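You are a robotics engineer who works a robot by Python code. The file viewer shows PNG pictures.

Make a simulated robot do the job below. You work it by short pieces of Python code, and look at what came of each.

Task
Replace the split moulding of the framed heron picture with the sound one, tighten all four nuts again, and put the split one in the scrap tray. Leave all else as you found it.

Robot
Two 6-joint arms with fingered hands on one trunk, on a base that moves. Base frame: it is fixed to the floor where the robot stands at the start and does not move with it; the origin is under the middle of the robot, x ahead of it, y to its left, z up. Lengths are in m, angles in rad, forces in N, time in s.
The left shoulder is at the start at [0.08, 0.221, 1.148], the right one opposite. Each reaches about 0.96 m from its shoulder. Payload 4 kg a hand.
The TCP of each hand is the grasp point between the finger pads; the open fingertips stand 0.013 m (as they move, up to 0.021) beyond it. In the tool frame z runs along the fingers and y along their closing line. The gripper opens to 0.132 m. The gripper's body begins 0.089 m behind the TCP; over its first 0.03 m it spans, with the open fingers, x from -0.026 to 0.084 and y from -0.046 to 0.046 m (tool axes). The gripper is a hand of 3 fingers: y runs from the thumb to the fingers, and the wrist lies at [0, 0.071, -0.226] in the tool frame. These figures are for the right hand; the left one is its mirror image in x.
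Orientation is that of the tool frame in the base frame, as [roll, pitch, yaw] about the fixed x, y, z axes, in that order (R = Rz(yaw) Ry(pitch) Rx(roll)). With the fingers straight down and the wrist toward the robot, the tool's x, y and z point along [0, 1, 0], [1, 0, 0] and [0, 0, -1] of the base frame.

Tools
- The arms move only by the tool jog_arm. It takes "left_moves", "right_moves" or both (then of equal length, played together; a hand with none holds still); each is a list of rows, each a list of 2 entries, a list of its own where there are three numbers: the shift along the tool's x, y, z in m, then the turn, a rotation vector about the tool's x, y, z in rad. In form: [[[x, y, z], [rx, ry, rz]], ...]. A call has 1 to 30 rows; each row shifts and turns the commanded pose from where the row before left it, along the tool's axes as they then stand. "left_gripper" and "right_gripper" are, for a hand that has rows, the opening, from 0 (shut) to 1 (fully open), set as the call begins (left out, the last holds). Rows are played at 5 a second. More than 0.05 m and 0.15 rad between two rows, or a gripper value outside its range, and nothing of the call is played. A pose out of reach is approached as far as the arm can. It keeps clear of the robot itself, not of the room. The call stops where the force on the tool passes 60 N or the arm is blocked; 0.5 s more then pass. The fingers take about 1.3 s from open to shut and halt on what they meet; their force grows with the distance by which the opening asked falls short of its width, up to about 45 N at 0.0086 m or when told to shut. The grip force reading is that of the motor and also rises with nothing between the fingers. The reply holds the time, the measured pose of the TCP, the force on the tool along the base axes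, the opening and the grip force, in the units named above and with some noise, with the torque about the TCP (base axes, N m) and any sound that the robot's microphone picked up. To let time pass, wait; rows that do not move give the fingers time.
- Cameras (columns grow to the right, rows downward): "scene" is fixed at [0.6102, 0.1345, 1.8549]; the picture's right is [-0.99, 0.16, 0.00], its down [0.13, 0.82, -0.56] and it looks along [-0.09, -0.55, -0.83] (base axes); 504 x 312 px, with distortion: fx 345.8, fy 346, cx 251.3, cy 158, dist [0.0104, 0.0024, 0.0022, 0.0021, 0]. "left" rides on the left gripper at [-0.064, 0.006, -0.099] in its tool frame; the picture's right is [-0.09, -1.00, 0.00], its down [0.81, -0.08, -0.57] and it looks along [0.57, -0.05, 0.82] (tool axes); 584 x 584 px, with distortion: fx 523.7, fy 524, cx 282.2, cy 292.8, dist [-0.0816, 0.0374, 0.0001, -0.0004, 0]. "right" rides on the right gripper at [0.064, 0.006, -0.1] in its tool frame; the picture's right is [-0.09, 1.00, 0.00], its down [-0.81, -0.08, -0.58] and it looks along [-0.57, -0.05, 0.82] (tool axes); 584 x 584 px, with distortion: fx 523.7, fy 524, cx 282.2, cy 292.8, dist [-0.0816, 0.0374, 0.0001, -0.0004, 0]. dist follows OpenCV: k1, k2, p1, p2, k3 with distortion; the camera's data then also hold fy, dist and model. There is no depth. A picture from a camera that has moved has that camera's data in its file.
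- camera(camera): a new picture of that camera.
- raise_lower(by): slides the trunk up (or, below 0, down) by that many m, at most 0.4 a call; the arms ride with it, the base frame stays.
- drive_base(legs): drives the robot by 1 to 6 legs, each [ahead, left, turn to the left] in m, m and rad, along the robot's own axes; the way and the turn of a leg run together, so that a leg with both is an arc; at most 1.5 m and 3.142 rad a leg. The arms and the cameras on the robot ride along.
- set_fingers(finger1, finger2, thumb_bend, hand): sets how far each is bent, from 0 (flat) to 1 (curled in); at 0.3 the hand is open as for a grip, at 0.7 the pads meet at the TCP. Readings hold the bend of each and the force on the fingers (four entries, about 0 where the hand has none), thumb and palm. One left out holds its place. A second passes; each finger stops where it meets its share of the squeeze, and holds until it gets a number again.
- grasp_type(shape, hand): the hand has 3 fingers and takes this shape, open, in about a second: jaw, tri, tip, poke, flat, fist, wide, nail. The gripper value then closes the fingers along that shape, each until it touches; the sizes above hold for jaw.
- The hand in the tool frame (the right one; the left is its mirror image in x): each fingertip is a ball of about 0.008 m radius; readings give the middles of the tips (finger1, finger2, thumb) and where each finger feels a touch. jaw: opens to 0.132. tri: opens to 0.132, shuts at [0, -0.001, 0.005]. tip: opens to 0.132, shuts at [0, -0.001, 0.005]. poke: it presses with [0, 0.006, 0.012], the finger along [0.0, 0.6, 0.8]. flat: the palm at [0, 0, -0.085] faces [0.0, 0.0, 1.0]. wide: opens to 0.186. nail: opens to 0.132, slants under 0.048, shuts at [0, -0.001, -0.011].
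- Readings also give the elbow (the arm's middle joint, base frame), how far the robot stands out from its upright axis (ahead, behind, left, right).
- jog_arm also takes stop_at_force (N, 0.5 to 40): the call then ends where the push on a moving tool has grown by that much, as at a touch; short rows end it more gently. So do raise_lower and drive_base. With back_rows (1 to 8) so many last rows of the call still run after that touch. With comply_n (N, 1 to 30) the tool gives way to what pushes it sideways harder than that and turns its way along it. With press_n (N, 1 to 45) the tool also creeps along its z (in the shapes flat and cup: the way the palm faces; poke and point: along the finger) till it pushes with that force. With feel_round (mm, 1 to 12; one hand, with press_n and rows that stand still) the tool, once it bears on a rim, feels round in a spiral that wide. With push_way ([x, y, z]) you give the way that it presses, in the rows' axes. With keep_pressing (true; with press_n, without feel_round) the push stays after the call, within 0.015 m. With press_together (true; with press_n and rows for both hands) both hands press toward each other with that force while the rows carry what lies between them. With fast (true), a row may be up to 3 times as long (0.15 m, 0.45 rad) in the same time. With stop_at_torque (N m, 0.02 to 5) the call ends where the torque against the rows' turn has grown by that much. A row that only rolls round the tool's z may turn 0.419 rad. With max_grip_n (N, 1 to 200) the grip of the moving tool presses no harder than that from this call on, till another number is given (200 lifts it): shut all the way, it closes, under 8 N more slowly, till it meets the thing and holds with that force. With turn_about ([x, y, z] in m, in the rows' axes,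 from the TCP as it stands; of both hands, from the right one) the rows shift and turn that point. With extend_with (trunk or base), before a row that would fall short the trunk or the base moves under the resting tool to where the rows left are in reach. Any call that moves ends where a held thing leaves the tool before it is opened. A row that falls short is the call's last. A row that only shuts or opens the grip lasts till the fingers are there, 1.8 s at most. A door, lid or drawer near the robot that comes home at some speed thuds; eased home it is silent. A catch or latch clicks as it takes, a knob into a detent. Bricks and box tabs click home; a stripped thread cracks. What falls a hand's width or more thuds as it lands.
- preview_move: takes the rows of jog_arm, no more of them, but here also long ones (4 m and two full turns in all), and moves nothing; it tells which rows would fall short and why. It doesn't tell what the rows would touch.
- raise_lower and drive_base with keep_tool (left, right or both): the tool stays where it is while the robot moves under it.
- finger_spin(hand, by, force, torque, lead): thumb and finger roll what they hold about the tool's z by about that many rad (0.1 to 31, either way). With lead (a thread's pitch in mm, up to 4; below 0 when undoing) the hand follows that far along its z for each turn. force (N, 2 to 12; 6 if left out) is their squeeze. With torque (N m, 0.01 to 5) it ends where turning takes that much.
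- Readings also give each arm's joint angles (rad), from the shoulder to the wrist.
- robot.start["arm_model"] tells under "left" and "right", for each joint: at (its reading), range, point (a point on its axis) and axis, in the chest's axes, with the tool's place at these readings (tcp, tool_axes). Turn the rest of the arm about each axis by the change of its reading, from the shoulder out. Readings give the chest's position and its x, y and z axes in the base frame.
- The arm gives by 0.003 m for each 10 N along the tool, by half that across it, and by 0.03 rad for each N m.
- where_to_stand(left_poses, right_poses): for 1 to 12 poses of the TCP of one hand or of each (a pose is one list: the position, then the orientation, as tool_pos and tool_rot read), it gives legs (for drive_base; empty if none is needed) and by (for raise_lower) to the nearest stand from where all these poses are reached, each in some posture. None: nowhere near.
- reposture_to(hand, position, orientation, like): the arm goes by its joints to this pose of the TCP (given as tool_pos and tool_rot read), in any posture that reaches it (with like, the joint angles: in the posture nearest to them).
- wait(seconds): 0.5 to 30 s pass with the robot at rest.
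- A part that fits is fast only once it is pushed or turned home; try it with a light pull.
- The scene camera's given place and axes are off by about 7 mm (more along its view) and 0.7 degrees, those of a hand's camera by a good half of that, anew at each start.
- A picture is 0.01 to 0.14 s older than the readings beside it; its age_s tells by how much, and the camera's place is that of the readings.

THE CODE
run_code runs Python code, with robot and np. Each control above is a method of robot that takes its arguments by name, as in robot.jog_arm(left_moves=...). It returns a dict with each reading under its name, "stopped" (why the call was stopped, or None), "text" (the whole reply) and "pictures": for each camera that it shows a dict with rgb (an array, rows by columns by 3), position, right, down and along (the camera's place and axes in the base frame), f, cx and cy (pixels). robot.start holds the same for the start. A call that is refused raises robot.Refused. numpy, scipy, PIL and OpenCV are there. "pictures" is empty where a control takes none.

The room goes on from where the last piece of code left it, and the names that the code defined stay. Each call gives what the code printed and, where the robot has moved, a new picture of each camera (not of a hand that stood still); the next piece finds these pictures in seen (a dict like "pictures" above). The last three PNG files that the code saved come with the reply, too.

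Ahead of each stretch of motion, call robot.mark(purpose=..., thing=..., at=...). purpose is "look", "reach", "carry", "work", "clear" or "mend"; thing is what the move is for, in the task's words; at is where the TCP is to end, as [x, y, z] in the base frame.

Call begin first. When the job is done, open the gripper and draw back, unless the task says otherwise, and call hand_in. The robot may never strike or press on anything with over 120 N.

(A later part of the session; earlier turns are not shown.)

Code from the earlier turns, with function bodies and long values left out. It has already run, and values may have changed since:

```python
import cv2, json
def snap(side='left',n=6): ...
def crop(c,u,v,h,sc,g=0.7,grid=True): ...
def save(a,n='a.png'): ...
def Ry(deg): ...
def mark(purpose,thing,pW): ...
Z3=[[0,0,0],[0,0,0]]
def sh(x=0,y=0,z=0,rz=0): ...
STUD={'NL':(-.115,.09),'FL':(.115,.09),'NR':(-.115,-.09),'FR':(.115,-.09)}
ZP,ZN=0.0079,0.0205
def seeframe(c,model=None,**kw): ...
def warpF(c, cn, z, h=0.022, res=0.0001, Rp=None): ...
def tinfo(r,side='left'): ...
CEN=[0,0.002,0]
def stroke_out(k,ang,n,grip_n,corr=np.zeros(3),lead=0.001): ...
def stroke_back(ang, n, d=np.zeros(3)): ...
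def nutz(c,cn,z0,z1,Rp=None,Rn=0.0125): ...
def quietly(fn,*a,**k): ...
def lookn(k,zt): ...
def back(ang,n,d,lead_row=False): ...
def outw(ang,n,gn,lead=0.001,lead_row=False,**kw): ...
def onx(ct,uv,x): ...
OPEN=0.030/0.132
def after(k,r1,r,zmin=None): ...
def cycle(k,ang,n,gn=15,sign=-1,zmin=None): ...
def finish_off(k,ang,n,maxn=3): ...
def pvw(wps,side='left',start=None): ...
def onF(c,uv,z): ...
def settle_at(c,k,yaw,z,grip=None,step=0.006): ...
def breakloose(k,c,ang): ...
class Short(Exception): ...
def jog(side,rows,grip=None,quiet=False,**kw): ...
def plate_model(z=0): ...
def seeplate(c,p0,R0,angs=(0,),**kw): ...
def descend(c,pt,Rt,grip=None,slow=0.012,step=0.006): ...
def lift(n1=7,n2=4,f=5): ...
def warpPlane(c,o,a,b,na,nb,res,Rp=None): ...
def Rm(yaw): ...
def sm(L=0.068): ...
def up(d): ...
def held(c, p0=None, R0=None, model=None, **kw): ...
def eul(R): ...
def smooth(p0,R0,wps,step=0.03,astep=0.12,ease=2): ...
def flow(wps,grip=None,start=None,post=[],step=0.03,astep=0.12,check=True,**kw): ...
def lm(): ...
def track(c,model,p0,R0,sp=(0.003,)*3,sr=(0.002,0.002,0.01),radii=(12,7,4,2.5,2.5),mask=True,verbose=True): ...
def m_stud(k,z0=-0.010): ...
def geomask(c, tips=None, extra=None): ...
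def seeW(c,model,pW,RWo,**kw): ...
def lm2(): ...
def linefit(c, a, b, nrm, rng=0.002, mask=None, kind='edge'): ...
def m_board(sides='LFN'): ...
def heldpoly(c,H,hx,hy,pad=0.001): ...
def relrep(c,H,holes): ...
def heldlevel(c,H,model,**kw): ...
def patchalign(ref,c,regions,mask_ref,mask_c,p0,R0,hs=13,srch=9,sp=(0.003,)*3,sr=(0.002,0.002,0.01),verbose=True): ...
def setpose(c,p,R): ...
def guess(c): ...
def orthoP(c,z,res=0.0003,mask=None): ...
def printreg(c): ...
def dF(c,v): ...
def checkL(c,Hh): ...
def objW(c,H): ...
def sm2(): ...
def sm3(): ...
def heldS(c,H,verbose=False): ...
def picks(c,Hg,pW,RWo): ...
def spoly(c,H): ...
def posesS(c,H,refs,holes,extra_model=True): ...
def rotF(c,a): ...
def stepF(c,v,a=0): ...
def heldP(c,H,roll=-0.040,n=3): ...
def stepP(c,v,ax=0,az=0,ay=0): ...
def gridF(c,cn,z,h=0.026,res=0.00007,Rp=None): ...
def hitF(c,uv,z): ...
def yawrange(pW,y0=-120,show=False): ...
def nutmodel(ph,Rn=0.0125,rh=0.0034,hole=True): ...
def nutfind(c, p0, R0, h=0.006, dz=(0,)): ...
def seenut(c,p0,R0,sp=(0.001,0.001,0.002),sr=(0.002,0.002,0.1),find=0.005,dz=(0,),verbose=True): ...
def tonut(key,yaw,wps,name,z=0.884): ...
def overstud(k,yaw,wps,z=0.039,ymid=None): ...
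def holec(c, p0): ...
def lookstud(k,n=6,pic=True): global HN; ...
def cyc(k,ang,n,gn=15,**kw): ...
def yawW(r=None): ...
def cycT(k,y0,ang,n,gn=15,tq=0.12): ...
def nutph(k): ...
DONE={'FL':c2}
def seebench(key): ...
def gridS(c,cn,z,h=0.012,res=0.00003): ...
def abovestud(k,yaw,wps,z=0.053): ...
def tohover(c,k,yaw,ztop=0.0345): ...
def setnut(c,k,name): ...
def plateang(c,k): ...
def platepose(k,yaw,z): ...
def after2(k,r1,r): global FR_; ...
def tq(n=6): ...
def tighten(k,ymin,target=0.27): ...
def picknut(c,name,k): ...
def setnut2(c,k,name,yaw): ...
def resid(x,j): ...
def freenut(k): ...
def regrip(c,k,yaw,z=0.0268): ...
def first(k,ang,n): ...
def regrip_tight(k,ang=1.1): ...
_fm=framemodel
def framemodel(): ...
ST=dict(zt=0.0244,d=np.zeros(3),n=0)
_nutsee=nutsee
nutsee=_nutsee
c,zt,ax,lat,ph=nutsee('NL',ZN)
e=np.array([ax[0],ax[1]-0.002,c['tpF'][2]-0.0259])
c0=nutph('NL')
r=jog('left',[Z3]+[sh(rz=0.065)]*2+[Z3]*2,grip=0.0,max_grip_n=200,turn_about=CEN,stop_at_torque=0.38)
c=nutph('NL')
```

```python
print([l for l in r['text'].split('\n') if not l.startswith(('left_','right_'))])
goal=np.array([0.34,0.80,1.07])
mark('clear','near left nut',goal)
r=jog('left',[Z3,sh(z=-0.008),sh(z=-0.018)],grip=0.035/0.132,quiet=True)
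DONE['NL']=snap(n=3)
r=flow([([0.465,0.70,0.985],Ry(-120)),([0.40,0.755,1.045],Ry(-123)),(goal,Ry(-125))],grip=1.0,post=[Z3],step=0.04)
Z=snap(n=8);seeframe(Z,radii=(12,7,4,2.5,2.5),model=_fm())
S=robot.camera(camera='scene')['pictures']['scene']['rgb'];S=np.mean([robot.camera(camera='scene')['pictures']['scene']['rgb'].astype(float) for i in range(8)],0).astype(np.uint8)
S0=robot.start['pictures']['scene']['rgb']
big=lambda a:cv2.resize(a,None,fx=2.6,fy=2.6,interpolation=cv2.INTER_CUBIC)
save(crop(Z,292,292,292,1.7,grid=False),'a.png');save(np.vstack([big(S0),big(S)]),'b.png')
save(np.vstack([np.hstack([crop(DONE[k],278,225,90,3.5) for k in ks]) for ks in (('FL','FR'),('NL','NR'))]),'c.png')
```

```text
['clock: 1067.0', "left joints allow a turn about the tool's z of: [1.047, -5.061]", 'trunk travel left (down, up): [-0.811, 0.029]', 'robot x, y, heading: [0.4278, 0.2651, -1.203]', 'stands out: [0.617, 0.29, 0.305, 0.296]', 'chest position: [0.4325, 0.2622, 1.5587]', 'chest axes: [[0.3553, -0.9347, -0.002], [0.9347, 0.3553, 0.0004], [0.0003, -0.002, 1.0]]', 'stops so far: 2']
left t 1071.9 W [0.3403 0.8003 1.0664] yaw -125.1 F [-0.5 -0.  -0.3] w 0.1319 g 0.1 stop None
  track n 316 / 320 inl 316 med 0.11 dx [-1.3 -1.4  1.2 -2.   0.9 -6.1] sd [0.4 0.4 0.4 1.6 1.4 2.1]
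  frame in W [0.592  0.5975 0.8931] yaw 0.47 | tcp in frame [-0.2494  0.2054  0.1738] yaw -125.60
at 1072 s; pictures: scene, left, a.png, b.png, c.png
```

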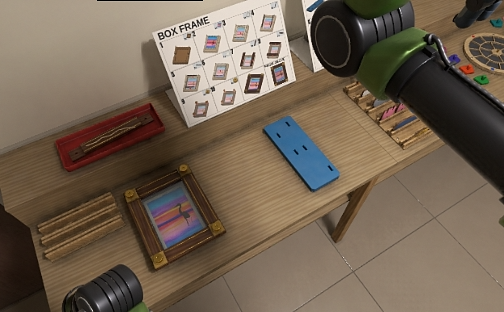

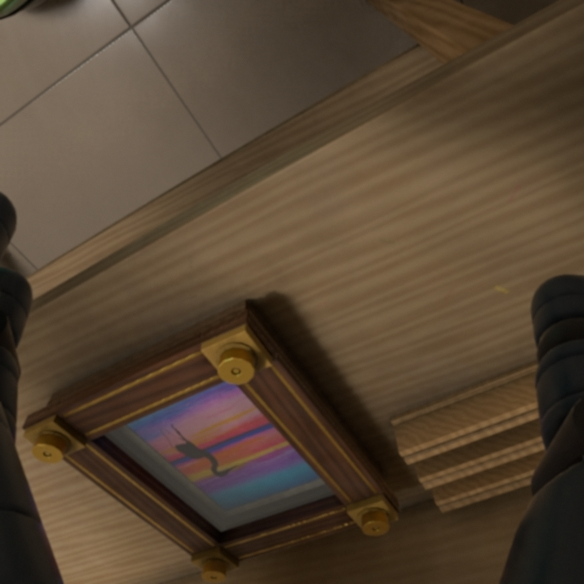

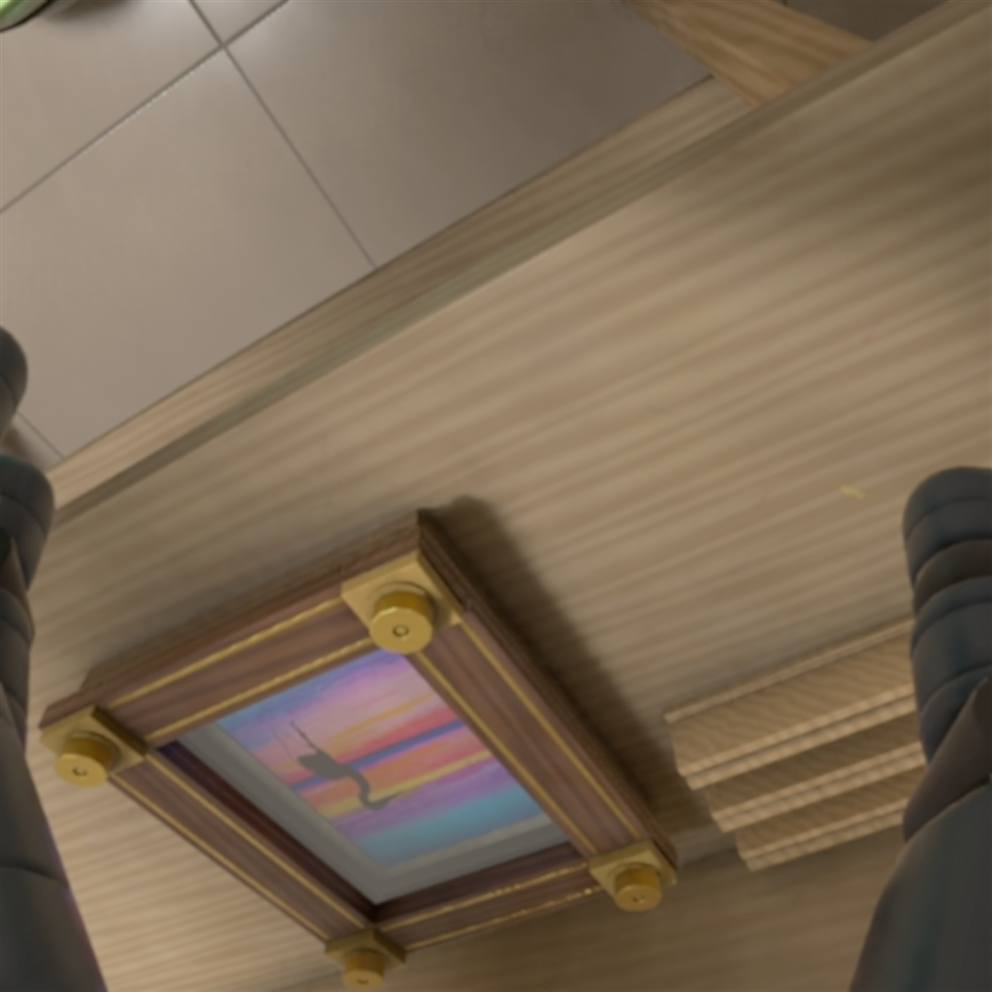

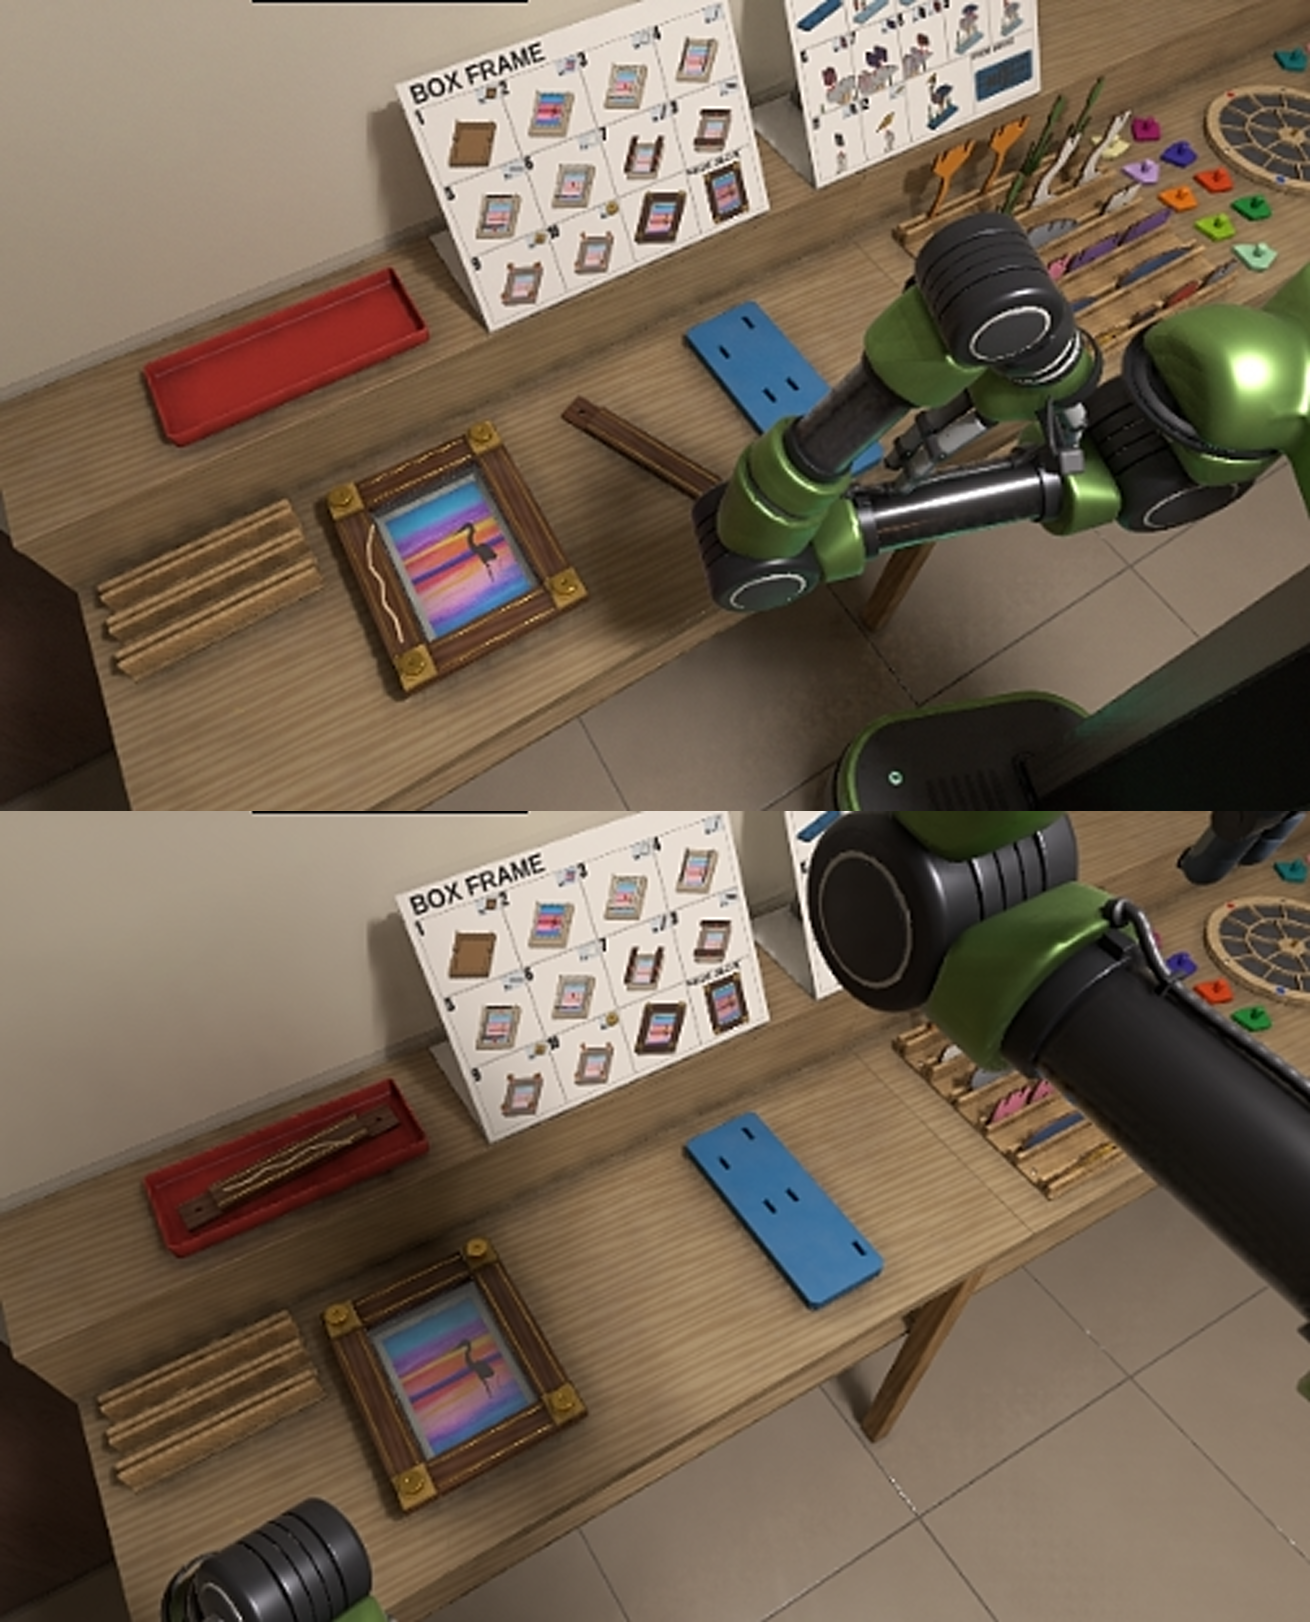

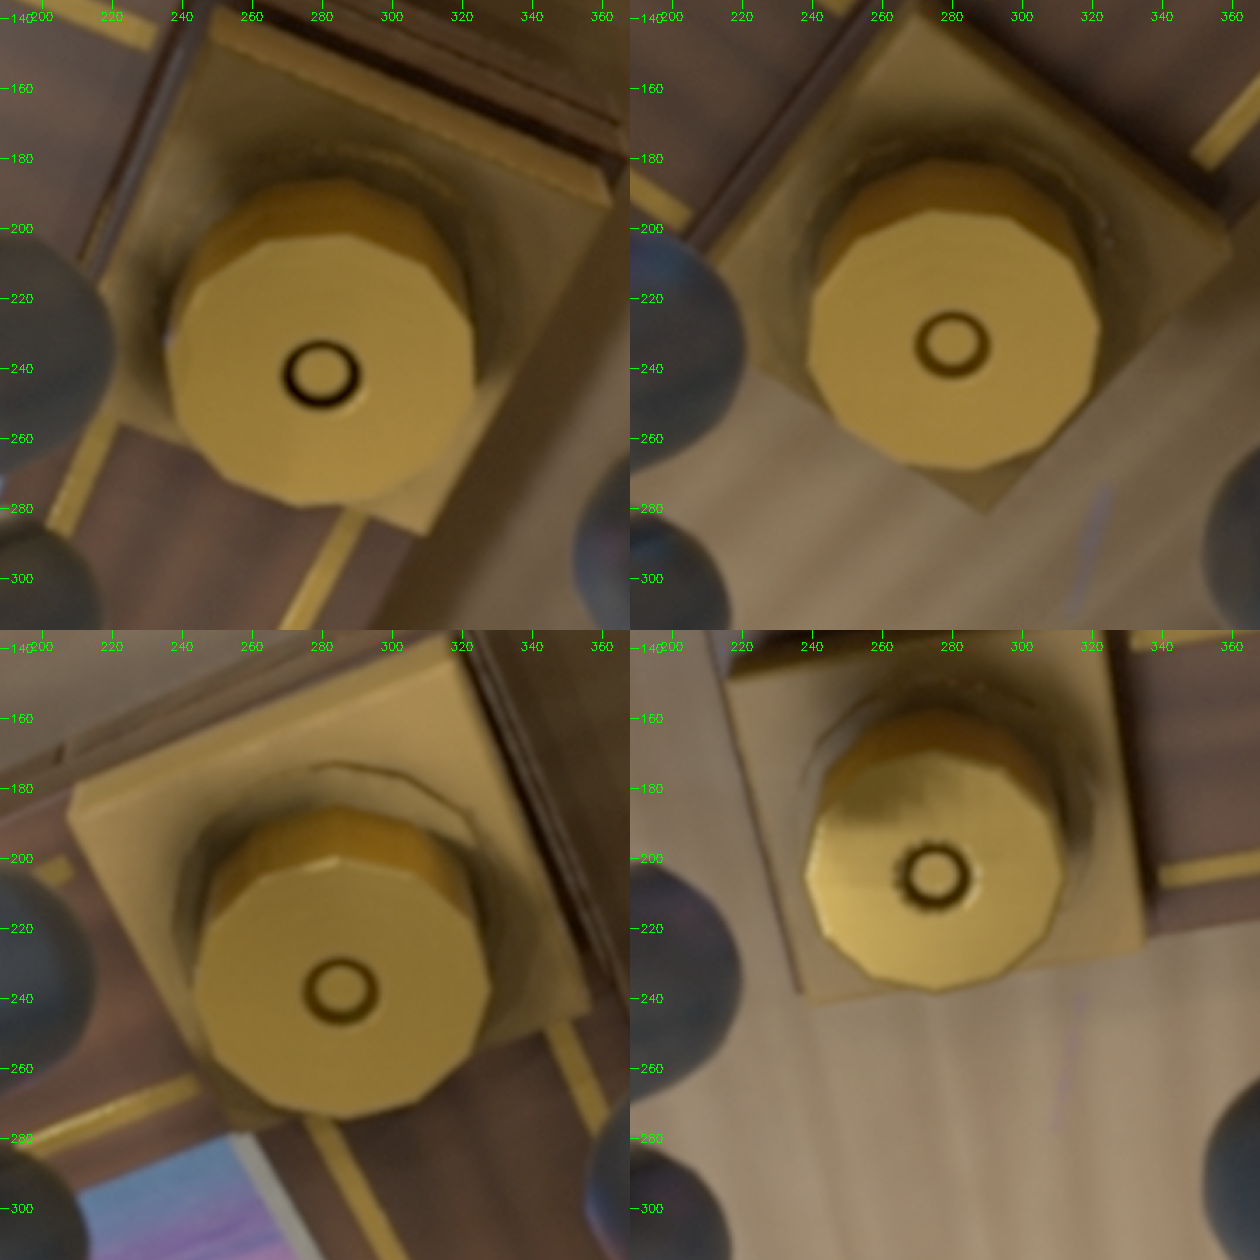

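Request:
hand_in()

```text
Handed in.
```

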